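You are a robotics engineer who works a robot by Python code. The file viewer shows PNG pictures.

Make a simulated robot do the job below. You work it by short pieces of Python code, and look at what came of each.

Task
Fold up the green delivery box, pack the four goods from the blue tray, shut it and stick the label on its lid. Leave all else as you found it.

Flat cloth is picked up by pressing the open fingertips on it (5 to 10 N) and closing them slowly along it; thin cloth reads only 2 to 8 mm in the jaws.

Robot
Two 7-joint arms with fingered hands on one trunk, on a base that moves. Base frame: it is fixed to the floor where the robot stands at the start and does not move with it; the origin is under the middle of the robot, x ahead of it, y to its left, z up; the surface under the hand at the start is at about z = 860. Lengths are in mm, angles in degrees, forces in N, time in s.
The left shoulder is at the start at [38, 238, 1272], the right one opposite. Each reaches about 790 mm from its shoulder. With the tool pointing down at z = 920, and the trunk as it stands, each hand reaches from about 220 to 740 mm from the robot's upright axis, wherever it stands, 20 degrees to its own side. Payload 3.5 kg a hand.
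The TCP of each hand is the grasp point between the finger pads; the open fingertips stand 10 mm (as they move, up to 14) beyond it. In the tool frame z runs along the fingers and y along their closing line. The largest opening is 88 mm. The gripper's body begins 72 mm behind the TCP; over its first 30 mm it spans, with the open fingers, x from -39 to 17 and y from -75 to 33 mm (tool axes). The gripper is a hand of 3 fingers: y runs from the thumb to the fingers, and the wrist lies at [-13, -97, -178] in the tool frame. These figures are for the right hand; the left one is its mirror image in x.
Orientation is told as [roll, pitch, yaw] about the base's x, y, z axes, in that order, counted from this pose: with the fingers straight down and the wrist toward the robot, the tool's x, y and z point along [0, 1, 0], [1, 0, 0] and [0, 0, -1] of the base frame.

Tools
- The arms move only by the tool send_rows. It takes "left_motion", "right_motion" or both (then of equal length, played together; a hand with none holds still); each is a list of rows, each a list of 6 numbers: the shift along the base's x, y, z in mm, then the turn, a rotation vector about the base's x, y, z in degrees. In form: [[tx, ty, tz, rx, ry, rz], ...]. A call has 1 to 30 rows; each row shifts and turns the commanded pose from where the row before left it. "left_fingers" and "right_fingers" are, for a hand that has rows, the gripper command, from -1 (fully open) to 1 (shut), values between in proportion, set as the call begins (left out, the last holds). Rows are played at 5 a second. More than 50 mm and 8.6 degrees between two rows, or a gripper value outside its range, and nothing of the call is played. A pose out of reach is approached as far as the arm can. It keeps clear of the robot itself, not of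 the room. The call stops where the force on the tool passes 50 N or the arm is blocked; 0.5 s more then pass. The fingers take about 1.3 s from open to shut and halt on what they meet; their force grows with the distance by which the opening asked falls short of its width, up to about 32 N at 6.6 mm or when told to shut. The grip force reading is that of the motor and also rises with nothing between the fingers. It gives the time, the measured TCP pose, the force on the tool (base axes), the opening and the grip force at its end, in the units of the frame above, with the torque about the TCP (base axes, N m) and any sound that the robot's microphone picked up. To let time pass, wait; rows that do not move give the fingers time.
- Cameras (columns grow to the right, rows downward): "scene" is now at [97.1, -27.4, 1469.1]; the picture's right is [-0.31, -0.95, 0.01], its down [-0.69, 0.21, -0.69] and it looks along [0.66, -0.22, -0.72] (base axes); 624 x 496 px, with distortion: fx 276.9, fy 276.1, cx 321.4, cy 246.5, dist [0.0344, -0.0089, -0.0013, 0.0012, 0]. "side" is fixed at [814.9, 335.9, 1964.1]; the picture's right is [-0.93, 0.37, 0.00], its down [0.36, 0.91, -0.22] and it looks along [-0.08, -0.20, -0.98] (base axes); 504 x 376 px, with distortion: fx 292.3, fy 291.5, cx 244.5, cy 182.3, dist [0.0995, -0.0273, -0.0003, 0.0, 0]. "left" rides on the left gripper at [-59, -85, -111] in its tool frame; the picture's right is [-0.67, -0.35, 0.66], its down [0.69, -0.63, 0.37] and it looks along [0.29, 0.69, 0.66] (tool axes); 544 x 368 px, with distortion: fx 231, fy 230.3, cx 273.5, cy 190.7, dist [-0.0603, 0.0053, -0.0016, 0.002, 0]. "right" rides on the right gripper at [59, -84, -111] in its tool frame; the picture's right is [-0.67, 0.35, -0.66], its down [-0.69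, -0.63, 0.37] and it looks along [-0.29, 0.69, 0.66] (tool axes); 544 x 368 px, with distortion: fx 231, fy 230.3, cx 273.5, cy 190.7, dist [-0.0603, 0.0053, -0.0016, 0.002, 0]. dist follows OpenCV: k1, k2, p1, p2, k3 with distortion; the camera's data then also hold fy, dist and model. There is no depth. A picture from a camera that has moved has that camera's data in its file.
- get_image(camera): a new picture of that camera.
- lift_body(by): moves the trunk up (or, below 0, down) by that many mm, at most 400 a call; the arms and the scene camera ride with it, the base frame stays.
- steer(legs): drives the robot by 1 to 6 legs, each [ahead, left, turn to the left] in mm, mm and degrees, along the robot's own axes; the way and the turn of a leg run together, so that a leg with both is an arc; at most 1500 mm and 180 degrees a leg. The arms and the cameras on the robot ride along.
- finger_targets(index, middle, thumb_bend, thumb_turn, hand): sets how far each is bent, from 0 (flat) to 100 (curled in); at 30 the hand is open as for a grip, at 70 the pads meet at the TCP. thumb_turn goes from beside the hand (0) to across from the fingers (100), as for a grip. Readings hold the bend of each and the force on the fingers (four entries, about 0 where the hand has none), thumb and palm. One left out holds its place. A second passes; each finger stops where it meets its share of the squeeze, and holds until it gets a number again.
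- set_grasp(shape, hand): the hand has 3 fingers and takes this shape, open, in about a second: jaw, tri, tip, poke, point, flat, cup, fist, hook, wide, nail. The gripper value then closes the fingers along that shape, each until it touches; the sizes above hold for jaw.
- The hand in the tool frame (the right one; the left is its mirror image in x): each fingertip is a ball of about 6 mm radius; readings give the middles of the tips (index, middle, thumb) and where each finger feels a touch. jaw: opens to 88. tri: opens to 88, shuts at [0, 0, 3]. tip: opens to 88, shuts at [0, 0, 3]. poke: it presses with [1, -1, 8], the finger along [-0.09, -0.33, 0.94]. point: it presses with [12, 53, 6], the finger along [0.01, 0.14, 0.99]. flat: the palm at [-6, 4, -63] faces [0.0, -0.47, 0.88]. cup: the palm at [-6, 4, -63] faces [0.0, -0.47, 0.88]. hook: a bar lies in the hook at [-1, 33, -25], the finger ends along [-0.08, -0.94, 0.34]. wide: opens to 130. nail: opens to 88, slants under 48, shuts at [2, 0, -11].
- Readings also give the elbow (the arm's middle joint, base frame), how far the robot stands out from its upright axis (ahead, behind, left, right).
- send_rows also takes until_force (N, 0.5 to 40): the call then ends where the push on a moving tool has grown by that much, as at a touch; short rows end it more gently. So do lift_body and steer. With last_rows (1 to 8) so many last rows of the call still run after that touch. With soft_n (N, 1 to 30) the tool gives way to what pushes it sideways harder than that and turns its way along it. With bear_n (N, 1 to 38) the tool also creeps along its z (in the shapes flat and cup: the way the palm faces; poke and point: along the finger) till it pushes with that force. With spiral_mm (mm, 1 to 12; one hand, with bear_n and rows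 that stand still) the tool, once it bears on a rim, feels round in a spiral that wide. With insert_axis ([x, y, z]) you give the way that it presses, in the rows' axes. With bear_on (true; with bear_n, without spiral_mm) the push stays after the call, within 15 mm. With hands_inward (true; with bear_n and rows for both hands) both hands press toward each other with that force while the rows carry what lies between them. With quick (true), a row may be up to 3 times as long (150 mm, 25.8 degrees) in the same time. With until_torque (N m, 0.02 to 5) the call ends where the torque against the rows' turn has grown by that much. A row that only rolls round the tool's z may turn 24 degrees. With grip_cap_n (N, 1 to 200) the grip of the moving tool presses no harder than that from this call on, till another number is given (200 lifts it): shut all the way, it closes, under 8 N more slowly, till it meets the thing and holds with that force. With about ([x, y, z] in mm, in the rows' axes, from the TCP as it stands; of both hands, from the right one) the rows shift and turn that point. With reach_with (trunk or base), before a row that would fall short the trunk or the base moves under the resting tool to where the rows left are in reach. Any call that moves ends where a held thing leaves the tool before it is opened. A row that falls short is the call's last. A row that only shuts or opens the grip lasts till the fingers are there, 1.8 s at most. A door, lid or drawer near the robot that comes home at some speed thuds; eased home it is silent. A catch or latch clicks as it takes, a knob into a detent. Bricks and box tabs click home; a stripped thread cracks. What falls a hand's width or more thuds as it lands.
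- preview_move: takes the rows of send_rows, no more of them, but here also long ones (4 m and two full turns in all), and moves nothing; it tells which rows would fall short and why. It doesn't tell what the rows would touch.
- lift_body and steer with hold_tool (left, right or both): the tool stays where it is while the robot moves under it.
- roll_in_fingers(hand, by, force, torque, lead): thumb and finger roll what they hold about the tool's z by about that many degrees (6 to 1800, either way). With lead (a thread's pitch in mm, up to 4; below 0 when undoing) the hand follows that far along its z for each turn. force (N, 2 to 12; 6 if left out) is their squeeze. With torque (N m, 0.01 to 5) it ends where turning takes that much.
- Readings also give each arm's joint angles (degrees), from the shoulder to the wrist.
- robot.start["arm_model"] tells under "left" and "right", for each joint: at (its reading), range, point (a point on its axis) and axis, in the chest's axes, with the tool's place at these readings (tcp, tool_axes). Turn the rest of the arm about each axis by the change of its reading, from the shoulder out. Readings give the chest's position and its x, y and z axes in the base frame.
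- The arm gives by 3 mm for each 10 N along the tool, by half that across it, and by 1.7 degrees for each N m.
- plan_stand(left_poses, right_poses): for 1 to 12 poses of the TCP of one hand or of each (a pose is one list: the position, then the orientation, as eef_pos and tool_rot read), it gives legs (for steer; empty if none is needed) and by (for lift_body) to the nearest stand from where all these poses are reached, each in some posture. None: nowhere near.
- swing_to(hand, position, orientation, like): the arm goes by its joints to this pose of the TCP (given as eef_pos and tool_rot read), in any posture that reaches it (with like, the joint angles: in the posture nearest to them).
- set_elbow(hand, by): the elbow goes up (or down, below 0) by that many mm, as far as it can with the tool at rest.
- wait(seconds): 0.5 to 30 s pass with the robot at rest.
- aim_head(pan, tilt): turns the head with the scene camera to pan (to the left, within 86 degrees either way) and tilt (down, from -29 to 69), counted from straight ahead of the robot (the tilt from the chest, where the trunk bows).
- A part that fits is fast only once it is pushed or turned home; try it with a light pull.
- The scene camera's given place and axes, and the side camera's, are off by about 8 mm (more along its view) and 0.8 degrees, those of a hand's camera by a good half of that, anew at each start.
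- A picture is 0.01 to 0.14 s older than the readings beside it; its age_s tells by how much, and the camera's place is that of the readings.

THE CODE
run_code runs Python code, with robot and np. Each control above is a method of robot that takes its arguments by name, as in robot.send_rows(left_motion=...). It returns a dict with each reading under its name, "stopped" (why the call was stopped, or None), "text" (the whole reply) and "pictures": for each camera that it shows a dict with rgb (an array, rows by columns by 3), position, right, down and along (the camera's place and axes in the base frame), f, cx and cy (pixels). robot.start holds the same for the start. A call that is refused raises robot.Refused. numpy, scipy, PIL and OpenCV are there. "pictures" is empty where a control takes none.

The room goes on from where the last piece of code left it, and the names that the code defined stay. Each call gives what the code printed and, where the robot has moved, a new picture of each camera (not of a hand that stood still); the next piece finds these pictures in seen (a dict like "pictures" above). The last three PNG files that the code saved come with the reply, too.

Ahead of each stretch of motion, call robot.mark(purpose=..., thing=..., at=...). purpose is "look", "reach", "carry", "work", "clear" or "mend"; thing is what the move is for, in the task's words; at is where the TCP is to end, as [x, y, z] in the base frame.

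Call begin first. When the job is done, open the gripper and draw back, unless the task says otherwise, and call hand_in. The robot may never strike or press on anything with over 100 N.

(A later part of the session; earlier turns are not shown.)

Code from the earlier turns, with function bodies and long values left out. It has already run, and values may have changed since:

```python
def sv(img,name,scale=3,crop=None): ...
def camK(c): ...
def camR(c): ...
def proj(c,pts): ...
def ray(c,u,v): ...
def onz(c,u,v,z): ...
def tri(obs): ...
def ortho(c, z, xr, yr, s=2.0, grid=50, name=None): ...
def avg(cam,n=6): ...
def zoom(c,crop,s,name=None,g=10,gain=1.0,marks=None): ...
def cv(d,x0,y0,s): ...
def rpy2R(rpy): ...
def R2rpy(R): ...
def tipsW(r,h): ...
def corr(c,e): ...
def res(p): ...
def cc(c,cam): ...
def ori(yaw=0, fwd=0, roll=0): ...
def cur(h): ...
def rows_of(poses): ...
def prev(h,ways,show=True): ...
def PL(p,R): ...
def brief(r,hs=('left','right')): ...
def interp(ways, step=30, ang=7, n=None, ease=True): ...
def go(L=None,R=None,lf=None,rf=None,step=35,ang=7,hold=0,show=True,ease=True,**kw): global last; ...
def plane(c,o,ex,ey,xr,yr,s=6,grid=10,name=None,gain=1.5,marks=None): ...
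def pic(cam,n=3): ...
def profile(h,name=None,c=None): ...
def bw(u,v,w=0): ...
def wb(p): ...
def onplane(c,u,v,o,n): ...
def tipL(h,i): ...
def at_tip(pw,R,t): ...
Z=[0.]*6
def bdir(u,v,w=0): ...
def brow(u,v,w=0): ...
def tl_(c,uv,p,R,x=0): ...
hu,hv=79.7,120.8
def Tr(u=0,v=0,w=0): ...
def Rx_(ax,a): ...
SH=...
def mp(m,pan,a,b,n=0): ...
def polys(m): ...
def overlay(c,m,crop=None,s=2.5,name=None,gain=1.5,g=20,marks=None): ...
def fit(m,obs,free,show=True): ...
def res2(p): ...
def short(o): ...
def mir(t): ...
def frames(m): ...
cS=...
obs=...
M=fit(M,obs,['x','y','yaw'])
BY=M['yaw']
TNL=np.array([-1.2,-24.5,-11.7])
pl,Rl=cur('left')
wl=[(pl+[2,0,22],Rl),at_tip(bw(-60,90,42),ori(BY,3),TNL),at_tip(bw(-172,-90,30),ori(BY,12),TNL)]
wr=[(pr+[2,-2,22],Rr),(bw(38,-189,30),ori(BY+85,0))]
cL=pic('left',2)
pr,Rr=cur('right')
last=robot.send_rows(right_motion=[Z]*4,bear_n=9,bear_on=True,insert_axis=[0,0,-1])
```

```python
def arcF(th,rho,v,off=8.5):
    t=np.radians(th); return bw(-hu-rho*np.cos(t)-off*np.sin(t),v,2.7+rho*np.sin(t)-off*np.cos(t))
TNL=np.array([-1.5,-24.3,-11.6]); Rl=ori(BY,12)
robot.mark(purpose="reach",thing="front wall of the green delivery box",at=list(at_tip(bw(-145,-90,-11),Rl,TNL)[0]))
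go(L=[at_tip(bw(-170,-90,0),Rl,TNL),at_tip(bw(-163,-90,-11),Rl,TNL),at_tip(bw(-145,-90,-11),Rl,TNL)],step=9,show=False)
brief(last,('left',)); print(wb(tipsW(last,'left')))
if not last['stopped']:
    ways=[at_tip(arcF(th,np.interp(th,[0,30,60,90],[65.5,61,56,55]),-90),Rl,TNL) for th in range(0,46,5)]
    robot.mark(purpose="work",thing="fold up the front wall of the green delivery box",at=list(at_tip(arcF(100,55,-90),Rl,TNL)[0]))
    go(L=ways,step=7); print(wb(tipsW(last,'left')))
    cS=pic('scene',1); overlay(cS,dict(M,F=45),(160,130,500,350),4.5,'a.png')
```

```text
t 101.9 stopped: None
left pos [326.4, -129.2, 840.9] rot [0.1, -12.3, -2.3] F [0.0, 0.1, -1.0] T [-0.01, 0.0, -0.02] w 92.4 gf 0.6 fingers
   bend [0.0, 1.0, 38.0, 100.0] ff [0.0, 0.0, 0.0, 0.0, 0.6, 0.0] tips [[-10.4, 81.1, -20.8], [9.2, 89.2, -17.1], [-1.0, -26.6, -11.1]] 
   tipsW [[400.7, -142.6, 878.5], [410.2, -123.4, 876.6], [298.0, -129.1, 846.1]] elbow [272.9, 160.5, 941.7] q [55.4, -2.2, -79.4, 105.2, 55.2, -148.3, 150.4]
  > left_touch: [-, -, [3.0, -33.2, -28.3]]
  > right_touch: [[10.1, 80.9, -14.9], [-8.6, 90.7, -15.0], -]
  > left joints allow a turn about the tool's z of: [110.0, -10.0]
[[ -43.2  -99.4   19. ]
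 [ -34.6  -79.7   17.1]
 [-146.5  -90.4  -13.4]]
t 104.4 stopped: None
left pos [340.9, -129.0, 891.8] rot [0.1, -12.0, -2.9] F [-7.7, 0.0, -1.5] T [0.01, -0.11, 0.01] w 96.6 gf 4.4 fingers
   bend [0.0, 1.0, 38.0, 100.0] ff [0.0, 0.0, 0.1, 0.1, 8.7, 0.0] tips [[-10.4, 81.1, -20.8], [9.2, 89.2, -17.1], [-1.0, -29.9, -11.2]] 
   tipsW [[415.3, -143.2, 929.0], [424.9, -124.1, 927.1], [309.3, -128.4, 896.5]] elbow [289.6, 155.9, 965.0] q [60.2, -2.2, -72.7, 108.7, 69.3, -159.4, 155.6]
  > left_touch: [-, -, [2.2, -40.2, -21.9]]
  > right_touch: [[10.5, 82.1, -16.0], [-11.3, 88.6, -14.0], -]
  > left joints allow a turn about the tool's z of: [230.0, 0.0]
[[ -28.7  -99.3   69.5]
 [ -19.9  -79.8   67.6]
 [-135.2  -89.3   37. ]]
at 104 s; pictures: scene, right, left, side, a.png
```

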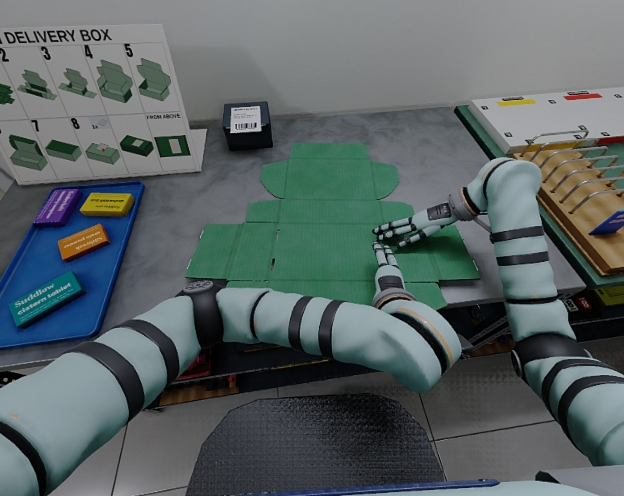

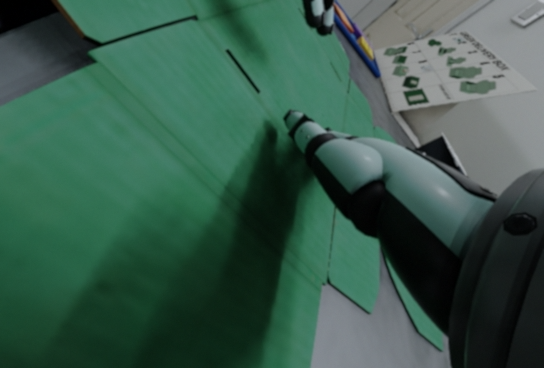

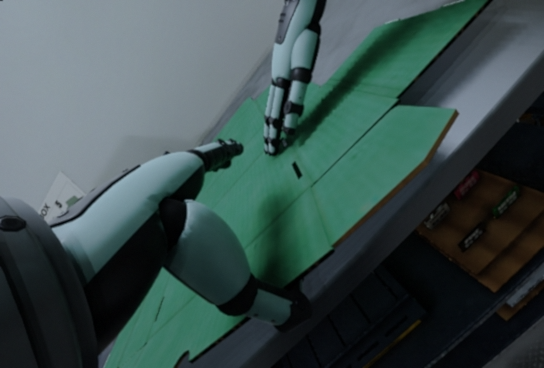

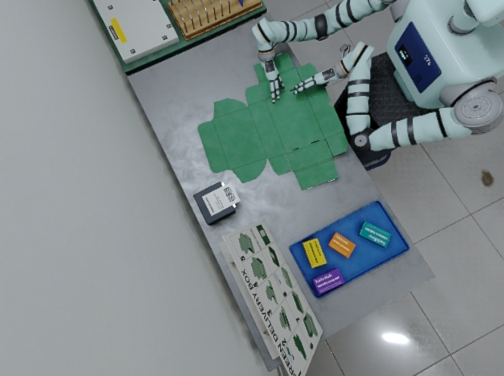

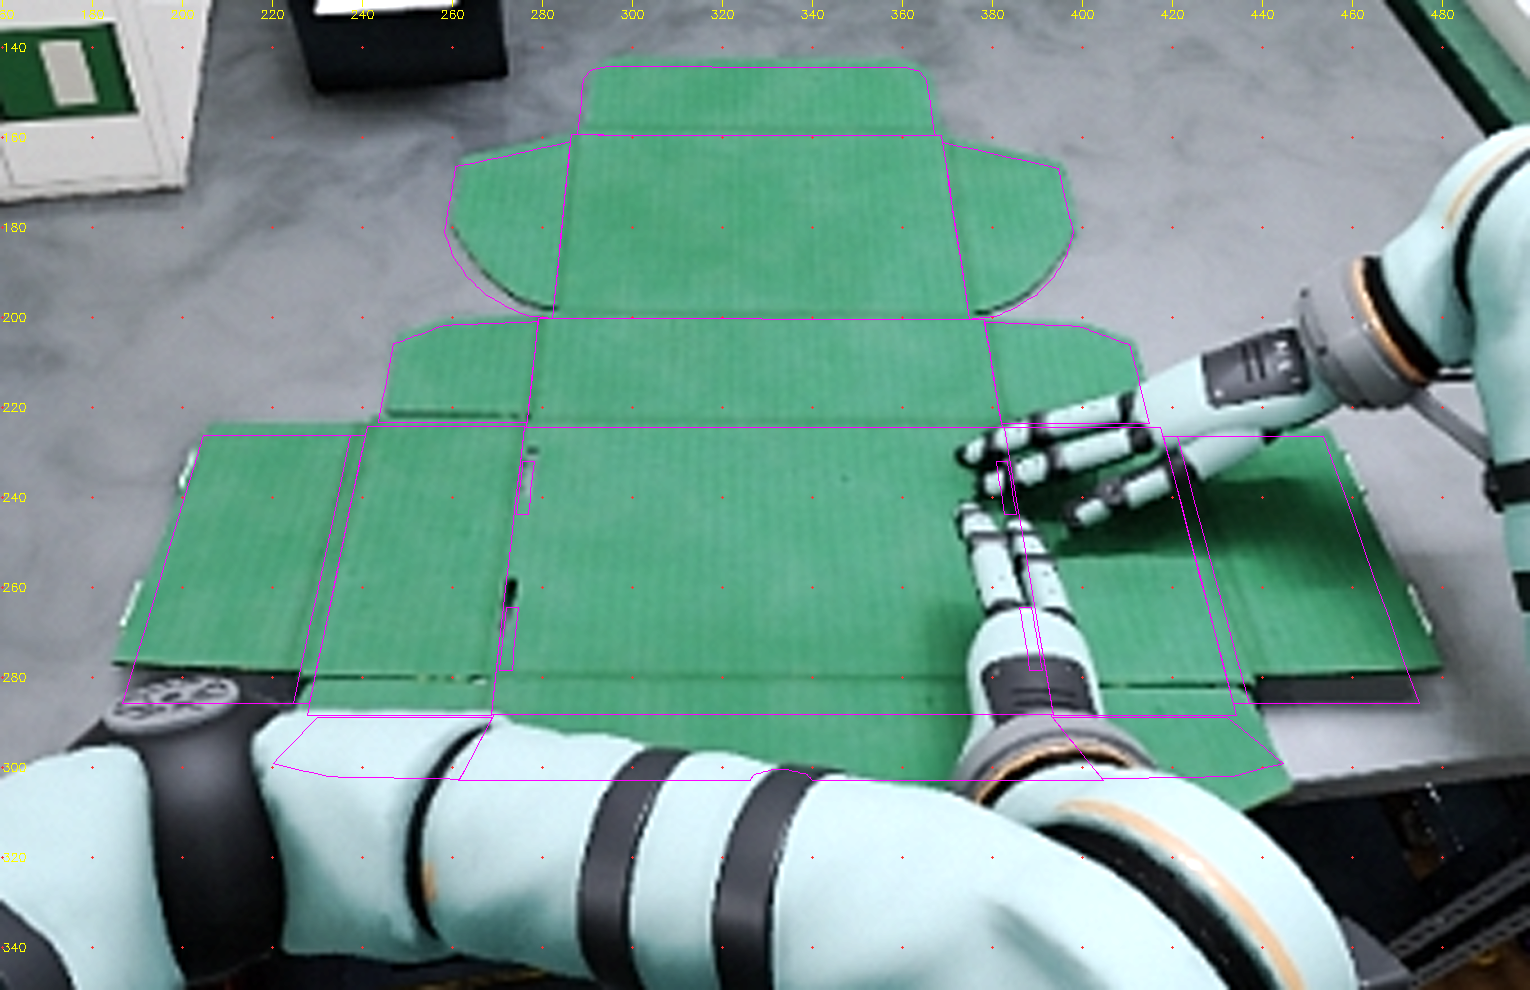

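```python
brief(last,('right',))
cR,cS,cL,cD=pic('right',3),pic('scene',3),pic('left',3),pic('side',3)
m2=dict(M,x=M['x']+3,z=876,pit=9,B=9,F=14)
overlay(cL,m2,(150,0,544,368),3.6,'a.png',1.8); overlay(cR,m2,(0,0,420,368),3.4,'b.png',1.8); overlay(cS,m2,(160,130,500,350),4.5,'c.png')
```

```text
t 104.4 stopped: None
right pos [474.3, -233.5, 849.5] rot [-0.1, -1.8, 81.9] F [3.8, 0.9, 11.0] T [0.99, -0.12, -0.3] w 0.1 gf 0.0 flat
   bend [0.0, 0.0, 70.0, 0.0] ff [1.2, 10.7, 0.0, 0.0, 0.1, 0.1] tips [[9.6, 81.7, -21.6], [-11.4, 88.5, -17.0], [33.9, 48.0, -40.7]] 
   tipsW [[476.2, -152.0, 873.6], [497.9, -148.1, 869.3], [447.2, -182.5, 891.6]] elbow [209.7, -351.3, 912.7] q [31.2, 24.9, 5.7, 95.0, 111.2, -130.9, -13.4]
  > left_touch: [-, -, [2.2, -40.2, -21.9]]
  > right_touch: [[10.5, 82.1, -16.0], [-11.3, 88.6, -14.0], -]
  > left joints allow a turn about the tool's z of: [230.0, 0.0]
at 104 s; pictures: a.png, b.png, c.png
```

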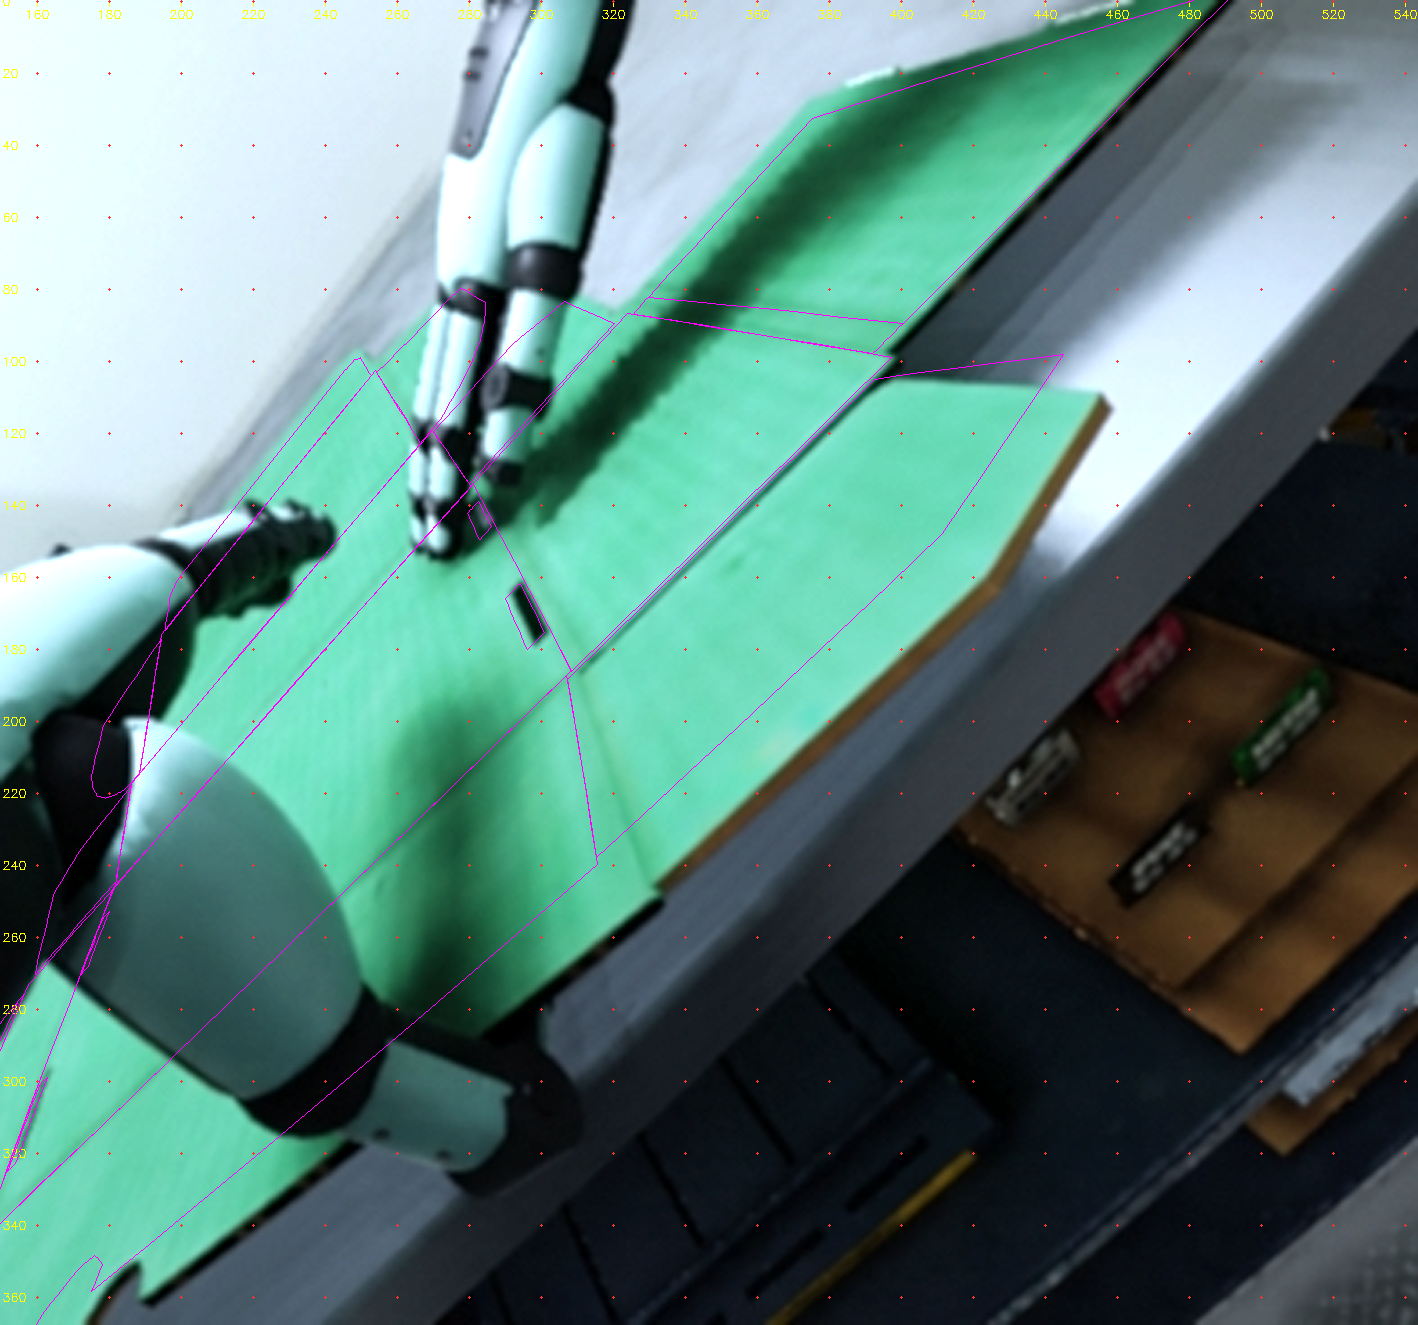

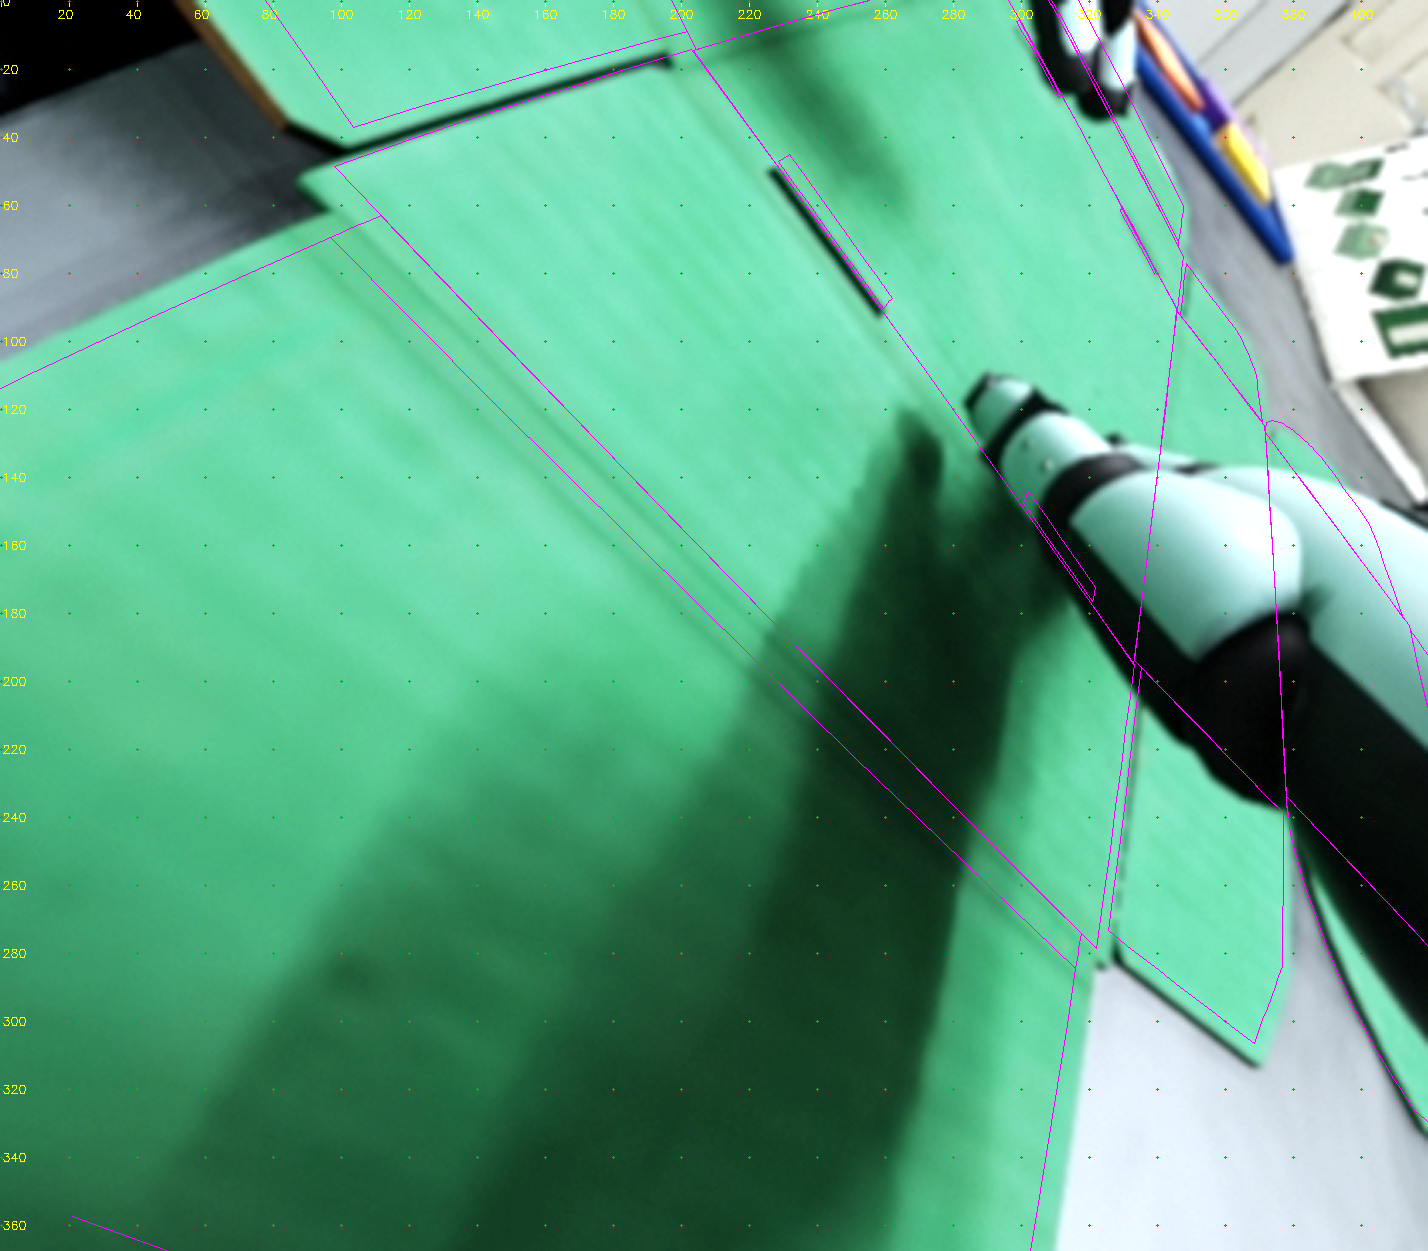

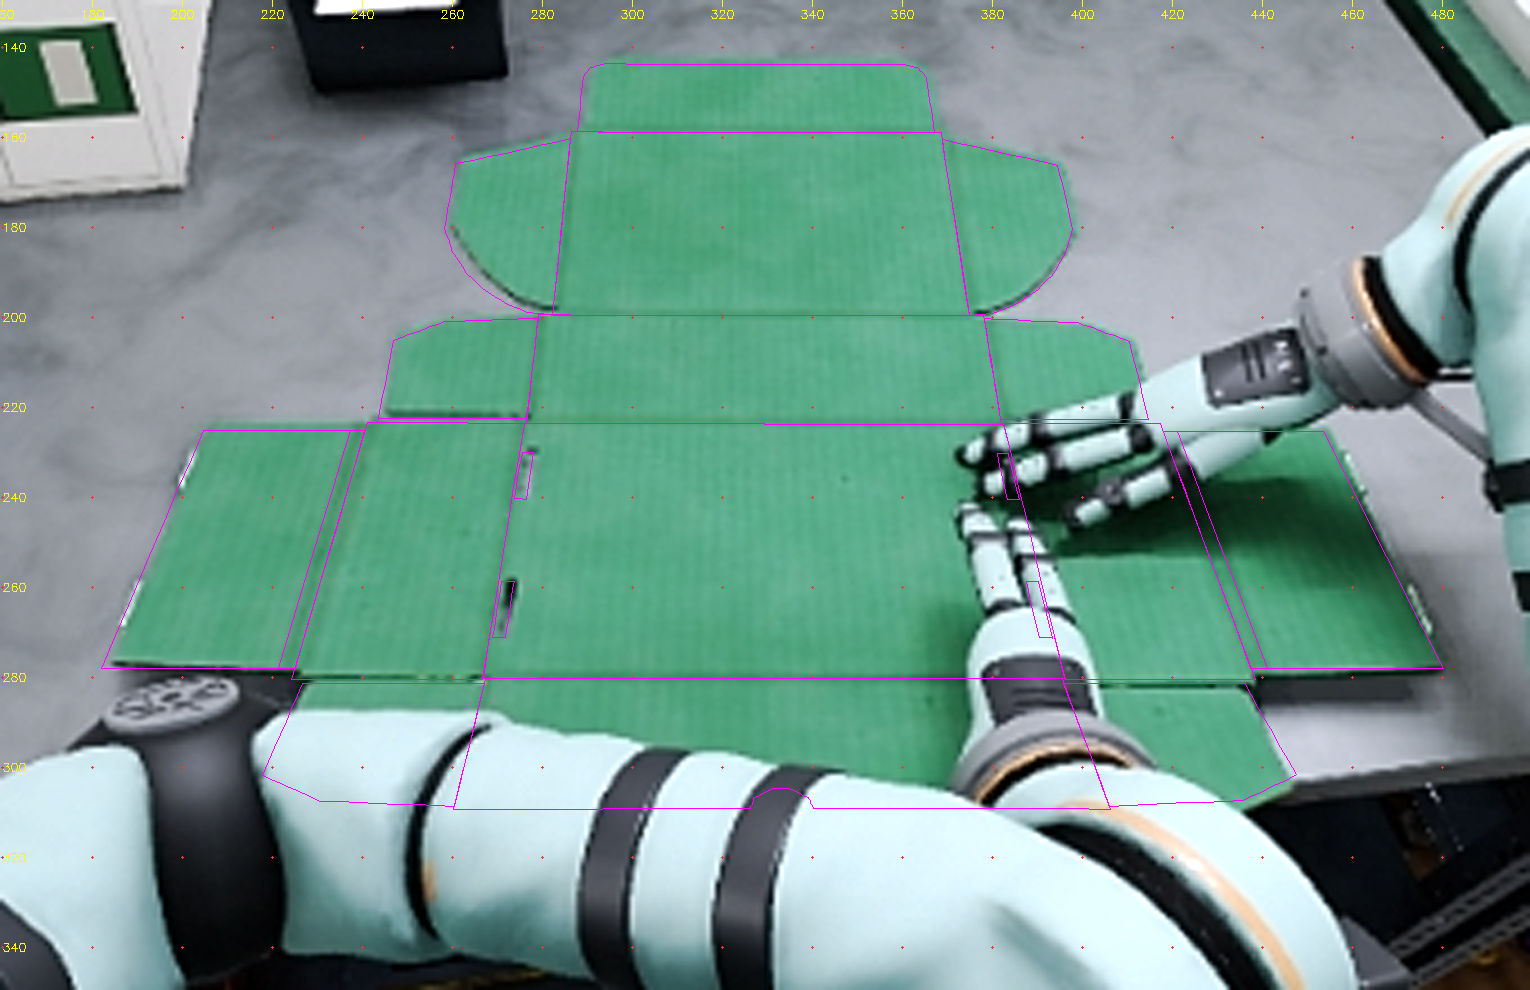

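```python
pl,Rl=cur('left'); pr,Rr=cur('right')
robot.mark(purpose="mend",thing="back wall of the green delivery box",at=list(pr+bdir(66,0,-3)))
go(L=[(pl+bdir(-8,0,0),Rl)],step=4,show=False)
last=robot.set_elbow(hand='left',by=55)
pr,Rr=cur('right'); Rr2=ori(BY+85,0)
go(R=[(pr+bdir(8,0,13),Rr2),(pr+bdir(58,0,12),Rr2),(pr+bdir(66,0,1),Rr2)],step=14,show=False)
last=robot.send_rows(right_motion=[Z]*4,bear_n=7,bear_on=True,insert_axis=[0,0,-1])
brief(last); print(wb(tipsW(last,'left'))); print(wb(tipsW(last,'right')))
```

```text
t 109.7 stopped: None
left pos [337.1, -129.0, 891.0] rot [0.1, -12.0, -2.8] F [0.9, 0.6, -1.6] T [-0.03, -0.06, 0.0] w 92.4 gf 0.3 fingers
   bend [0.0, 1.0, 38.0, 100.0] ff [0.1, 0.0, 0.0, 0.1, 1.0, 0.0] tips [[-10.4, 81.1, -20.8], [9.2, 89.2, -17.1], [-1.0, -26.5, -10.8]] 
   tipsW [[411.5, -143.1, 928.2], [421.1, -123.9, 926.3], [308.9, -128.6, 896.1]] elbow [329.8, 149.5, 1030.1] q [75.8, 1.0, -81.2, 109.5, 83.7, -154.7, 170.7]
right pos [538.4, -236.8, 849.1] rot [0.0, 1.2, 83.7] F [0.2, 0.5, 2.9] T [0.27, -0.06, 0.05] w 0.1 gf 0.0 flat
   bend [0.0, 0.0, 70.0, 0.0] ff [0.5, 2.7, 0.1, 0.0, 0.0, 0.0] tips [[10.1, 81.5, -21.6], [-10.8, 91.1, -20.5], [33.9, 48.0, -40.7]] 
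   tipsW [[537.4, -154.3, 869.0], [559.2, -147.0, 867.7], [510.1, -184.5, 888.8]] elbow [264.2, -330.4, 944.7] q [43.4, 23.7, 5.1, 76.4, 104.5, -130.2, -22.2]
  > left_mean force: [0.16, -0.13, -1.31]
  > left_touch: [-, -, [-1.2, -24.5, -17.8]]
  > right_mean force: [-1.93, 0.03, 4.31]
  > right_touch: [[9.5, 82.0, -15.5], [-10.8, 91.3, -15.5], -]
  > right joints allow a turn about the tool's z of: [120.0, -200.0]
[[ -32.5  -99.3   68.7]
 [ -23.7  -79.8   66.8]
 [-135.6  -89.5   36.6]]
[[  93.8 -104.9    9.5]
 [ 115.2  -96.7    8.2]
 [  67.8 -136.4   29.3]]
at 110 s; pictures: scene, right, left, side
```

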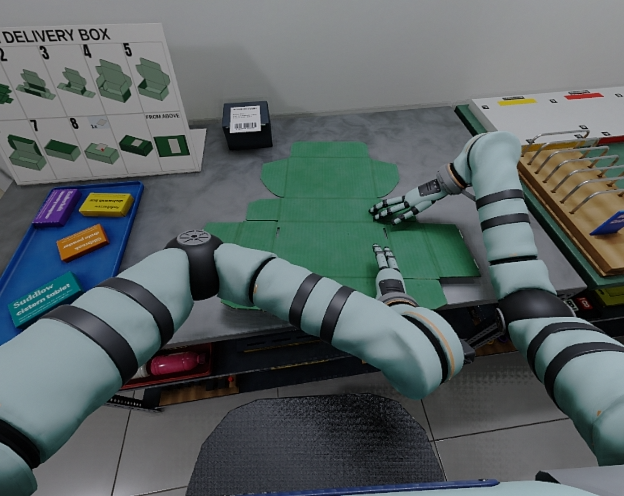

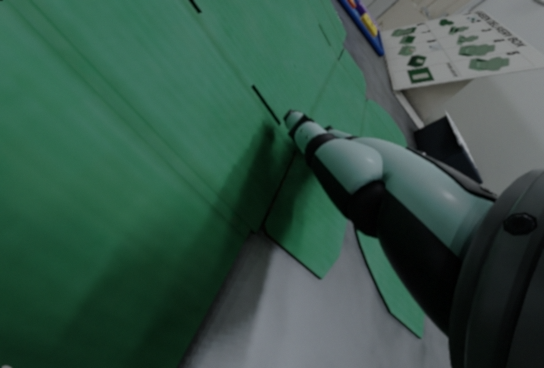

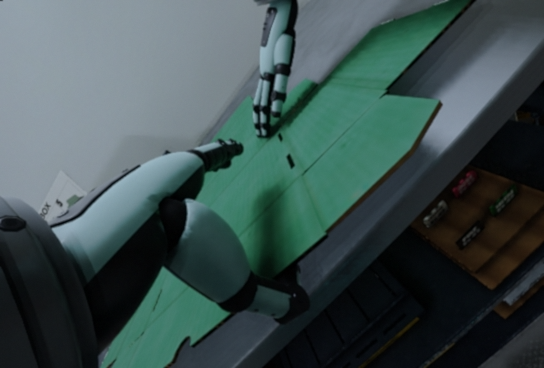

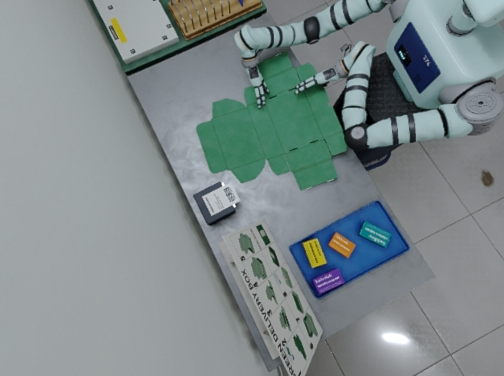

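```python
cR,cS,cL,cD=pic('right',2),pic('scene',2),pic('left',2),pic('side',2)
m2=dict(M,x=M['x']+6,y=M['y']-1,z=875,pit=8.5,B=8.5,F=6)
overlay(cL,m2,(150,0,544,368),3.6,'a.png',1.8); overlay(cS,m2,(160,130,500,350),4.5,'c.png')
```

```text
at 110 s; pictures: a.png, c.png
```

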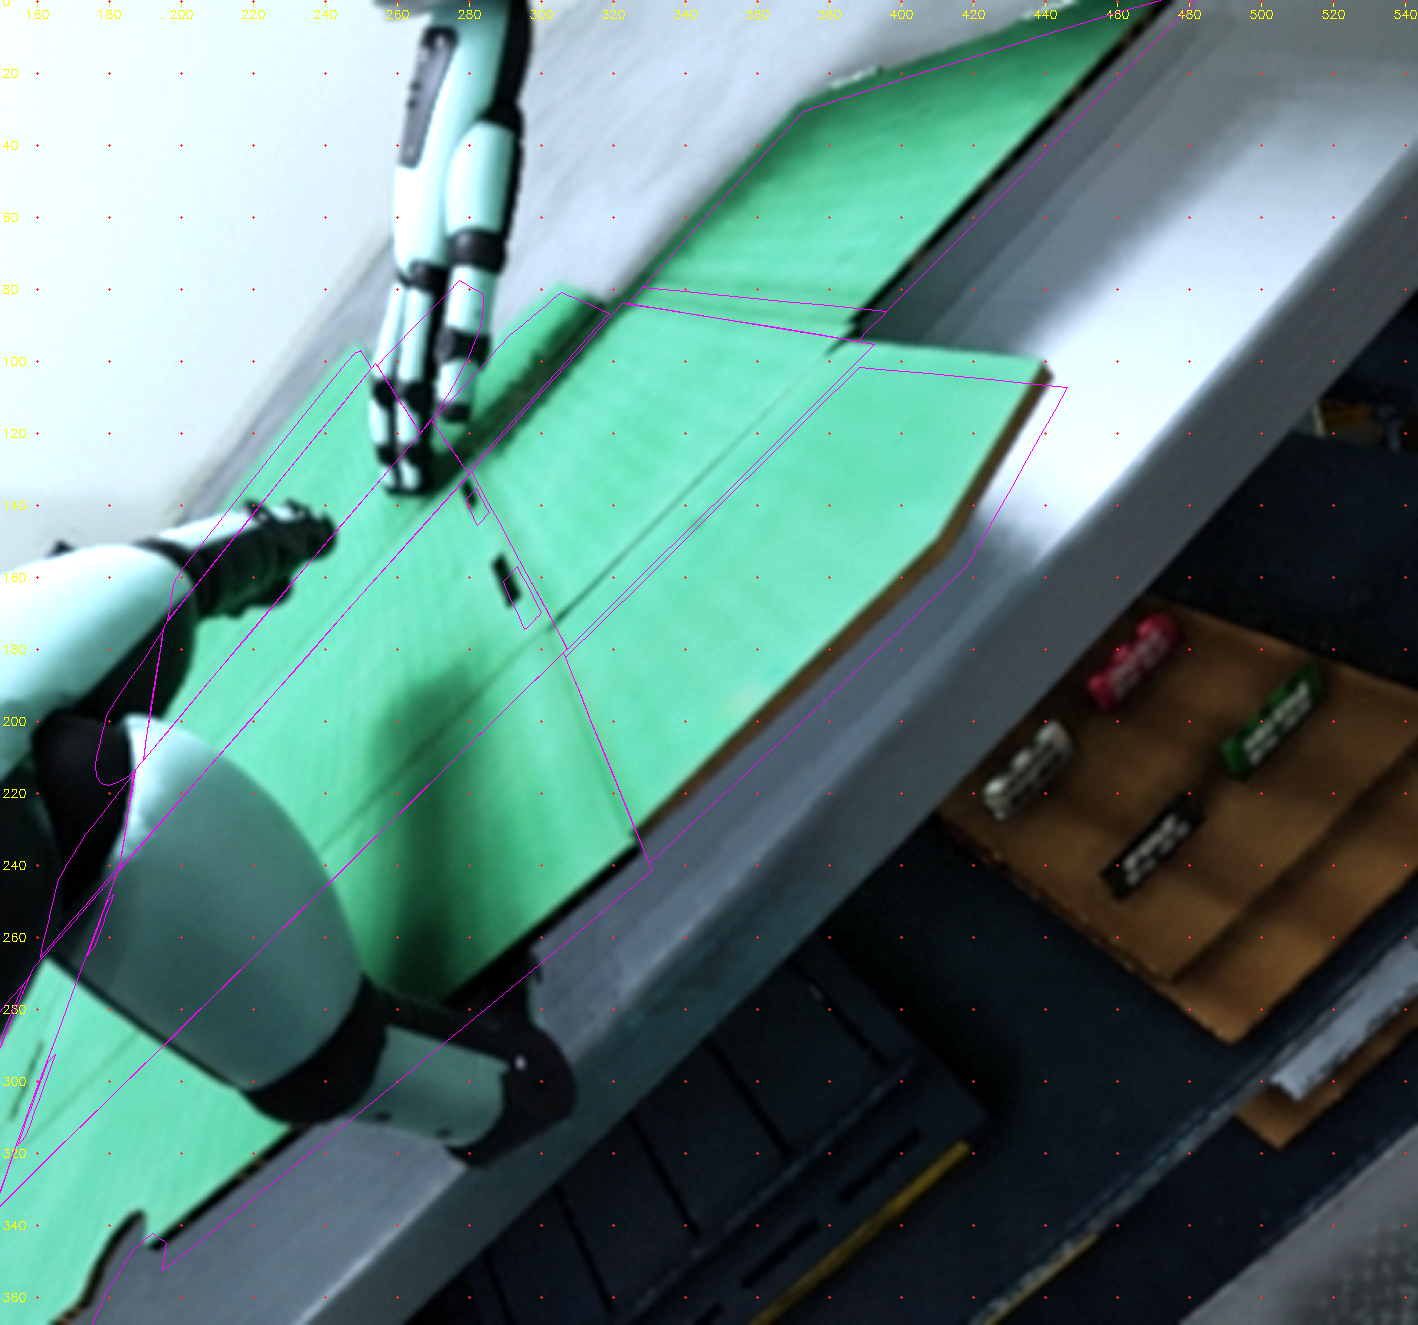

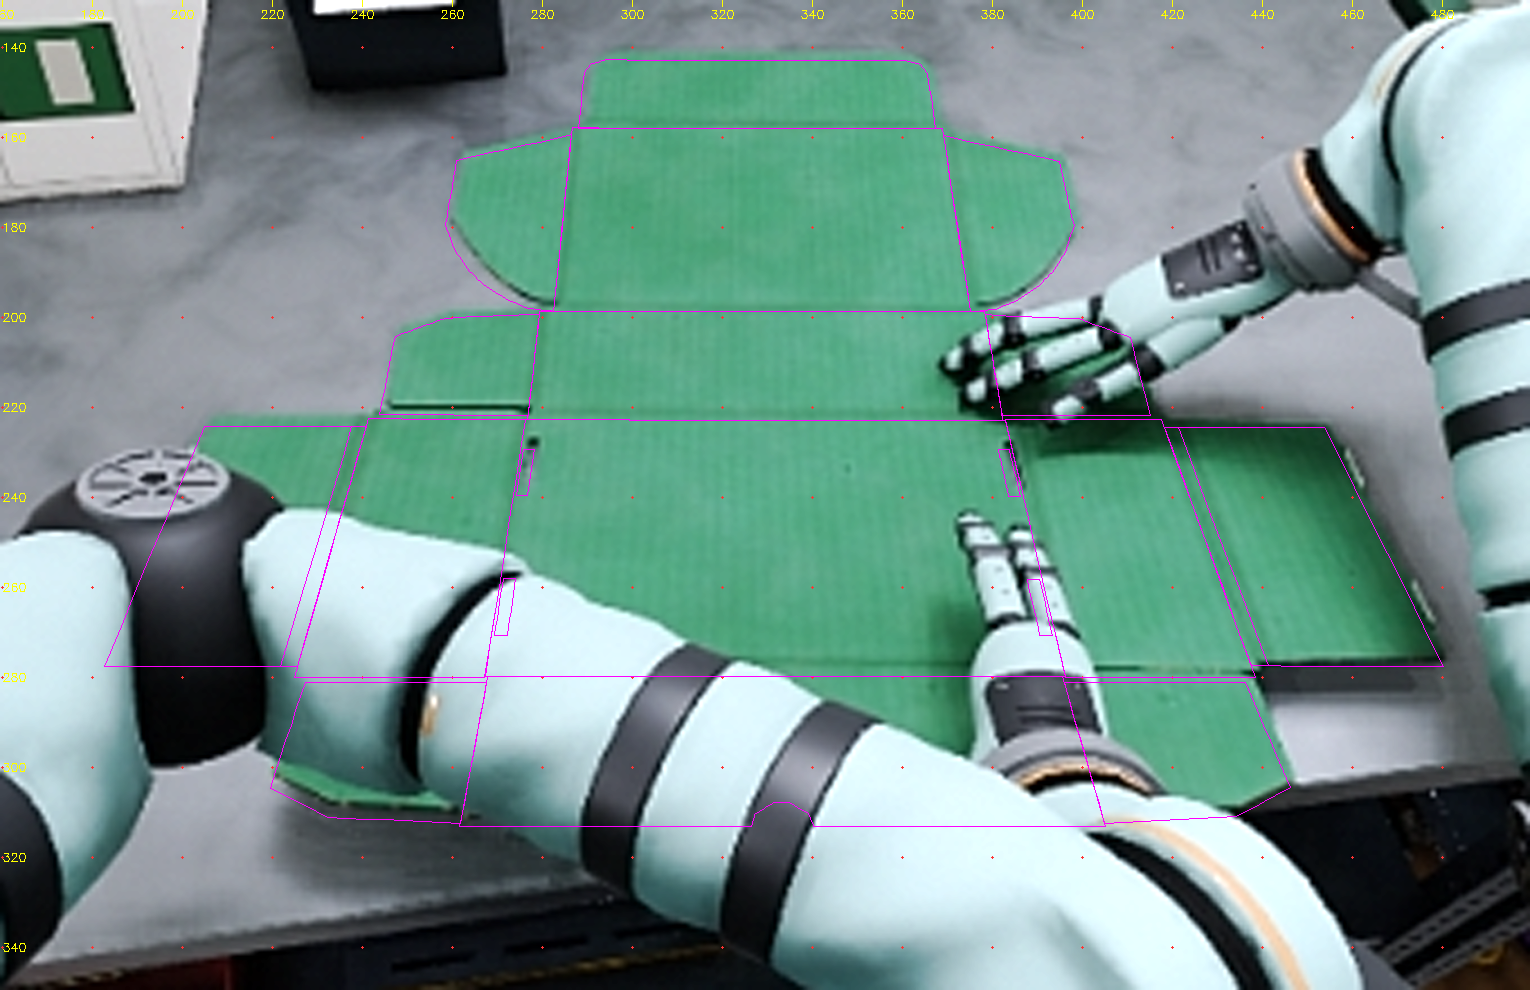

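```python
def arcP(a,rad,v=-89.5): a=np.radians(a); return bw(90-rad*np.cos(a),v,2.7+rad*np.sin(a))
TNL=np.array([-1.2,-25.5,-11.2])
ways=[at_tip(arcP(a,rd),ori(BY+yw,12),TNL) for a,rd,yw in [(9.5,225,-1),(13,224,-4),(18,223.5,-8),(24,223,-12),(31,223,-15)]]
print(short(prev('left',ways,False)))
robot.mark(purpose="work",thing="pre-bend the back crease of the green delivery box",at=list(ways[-1][0]))
go(L=ways,step=9,until_force=5,show=False); brief(last); print(wb(tipsW(last,'left')))
def tilted(m,uc,pit,**k):
    p=bw(uc-hu*np.cos(np.radians(pit)),k.pop('v',0),3+hu*np.sin(np.radians(pit))); return dict(m,x=p[0],y=p[1],z=p[2],pit=pit,B=pit,**k)
cS,cL=pic('scene',1),pic('left',1); m2=tilted(M,90,32,F=5,v=-2)
overlay(cL,m2,(150,0,544,368),3.6,'a.png',1.8); overlay(cS,m2,(160,130,500,350),4.5,'c.png')
```

```text
every row is in reach
t 113.7 stopped: None
left pos [367.6, -136.5, 969.9] rot [-0.3, -12.2, -17.3] F [-1.9, -0.5, -5.2] T [-0.04, -0.14, 0.02] w 94.8 gf 2.1 fingers
   bend [0.0, 1.0, 38.0, 100.0] ff [0.0, 0.0, 0.0, 0.0, 5.0, 0.1] tips [[-10.4, 81.1, -20.8], [9.2, 89.2, -17.1], [-1.1, -26.8, -10.8]] 
   tipsW [[436.0, -168.6, 1007.4], [450.2, -152.5, 1005.4], [340.1, -129.0, 974.8]] elbow [355.0, 175.7, 1071.4] q [81.7, 8.4, -69.3, 115.0, 75.3, -135.3, 138.6]
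right pos [539.8, -237.1, 852.3] rot [-0.2, 0.3, 83.2] F [3.1, 0.6, 7.9] T [0.75, -0.13, -0.15] w 80.8 gf 0.1 flat
   bend [0.0, 0.0, 70.0, 0.0] ff [0.0, 8.7, 0.0, 0.0, 0.0, 0.1] tips [[8.8, 80.9, -20.4], [-10.0, 89.2, -17.4], [33.9, 48.0, -40.7]] 
   tipsW [[540.6, -155.6, 872.2], [560.2, -149.6, 869.3], [511.7, -185.2, 892.6]] elbow [266.0, -329.5, 945.1] q [43.4, 23.7, 5.6, 76.3, 104.7, -129.6, -22.4]
  > left_touch: [-, -, [0.1, -25.1, -13.4]]
  > right_touch: [-, [-8.6, 89.9, -13.4], -]
  > left joints allow a turn about the tool's z of: [220.0, -10.0]
  > the right forearm leant on something, up to 6 N
[[  -6.8 -123.7  147.9]
 [   6.6 -107.   145.9]
 [-104.4  -88.5  115.3]]
at 114 s; pictures: scene, right, left, side, a.png, c.png
```

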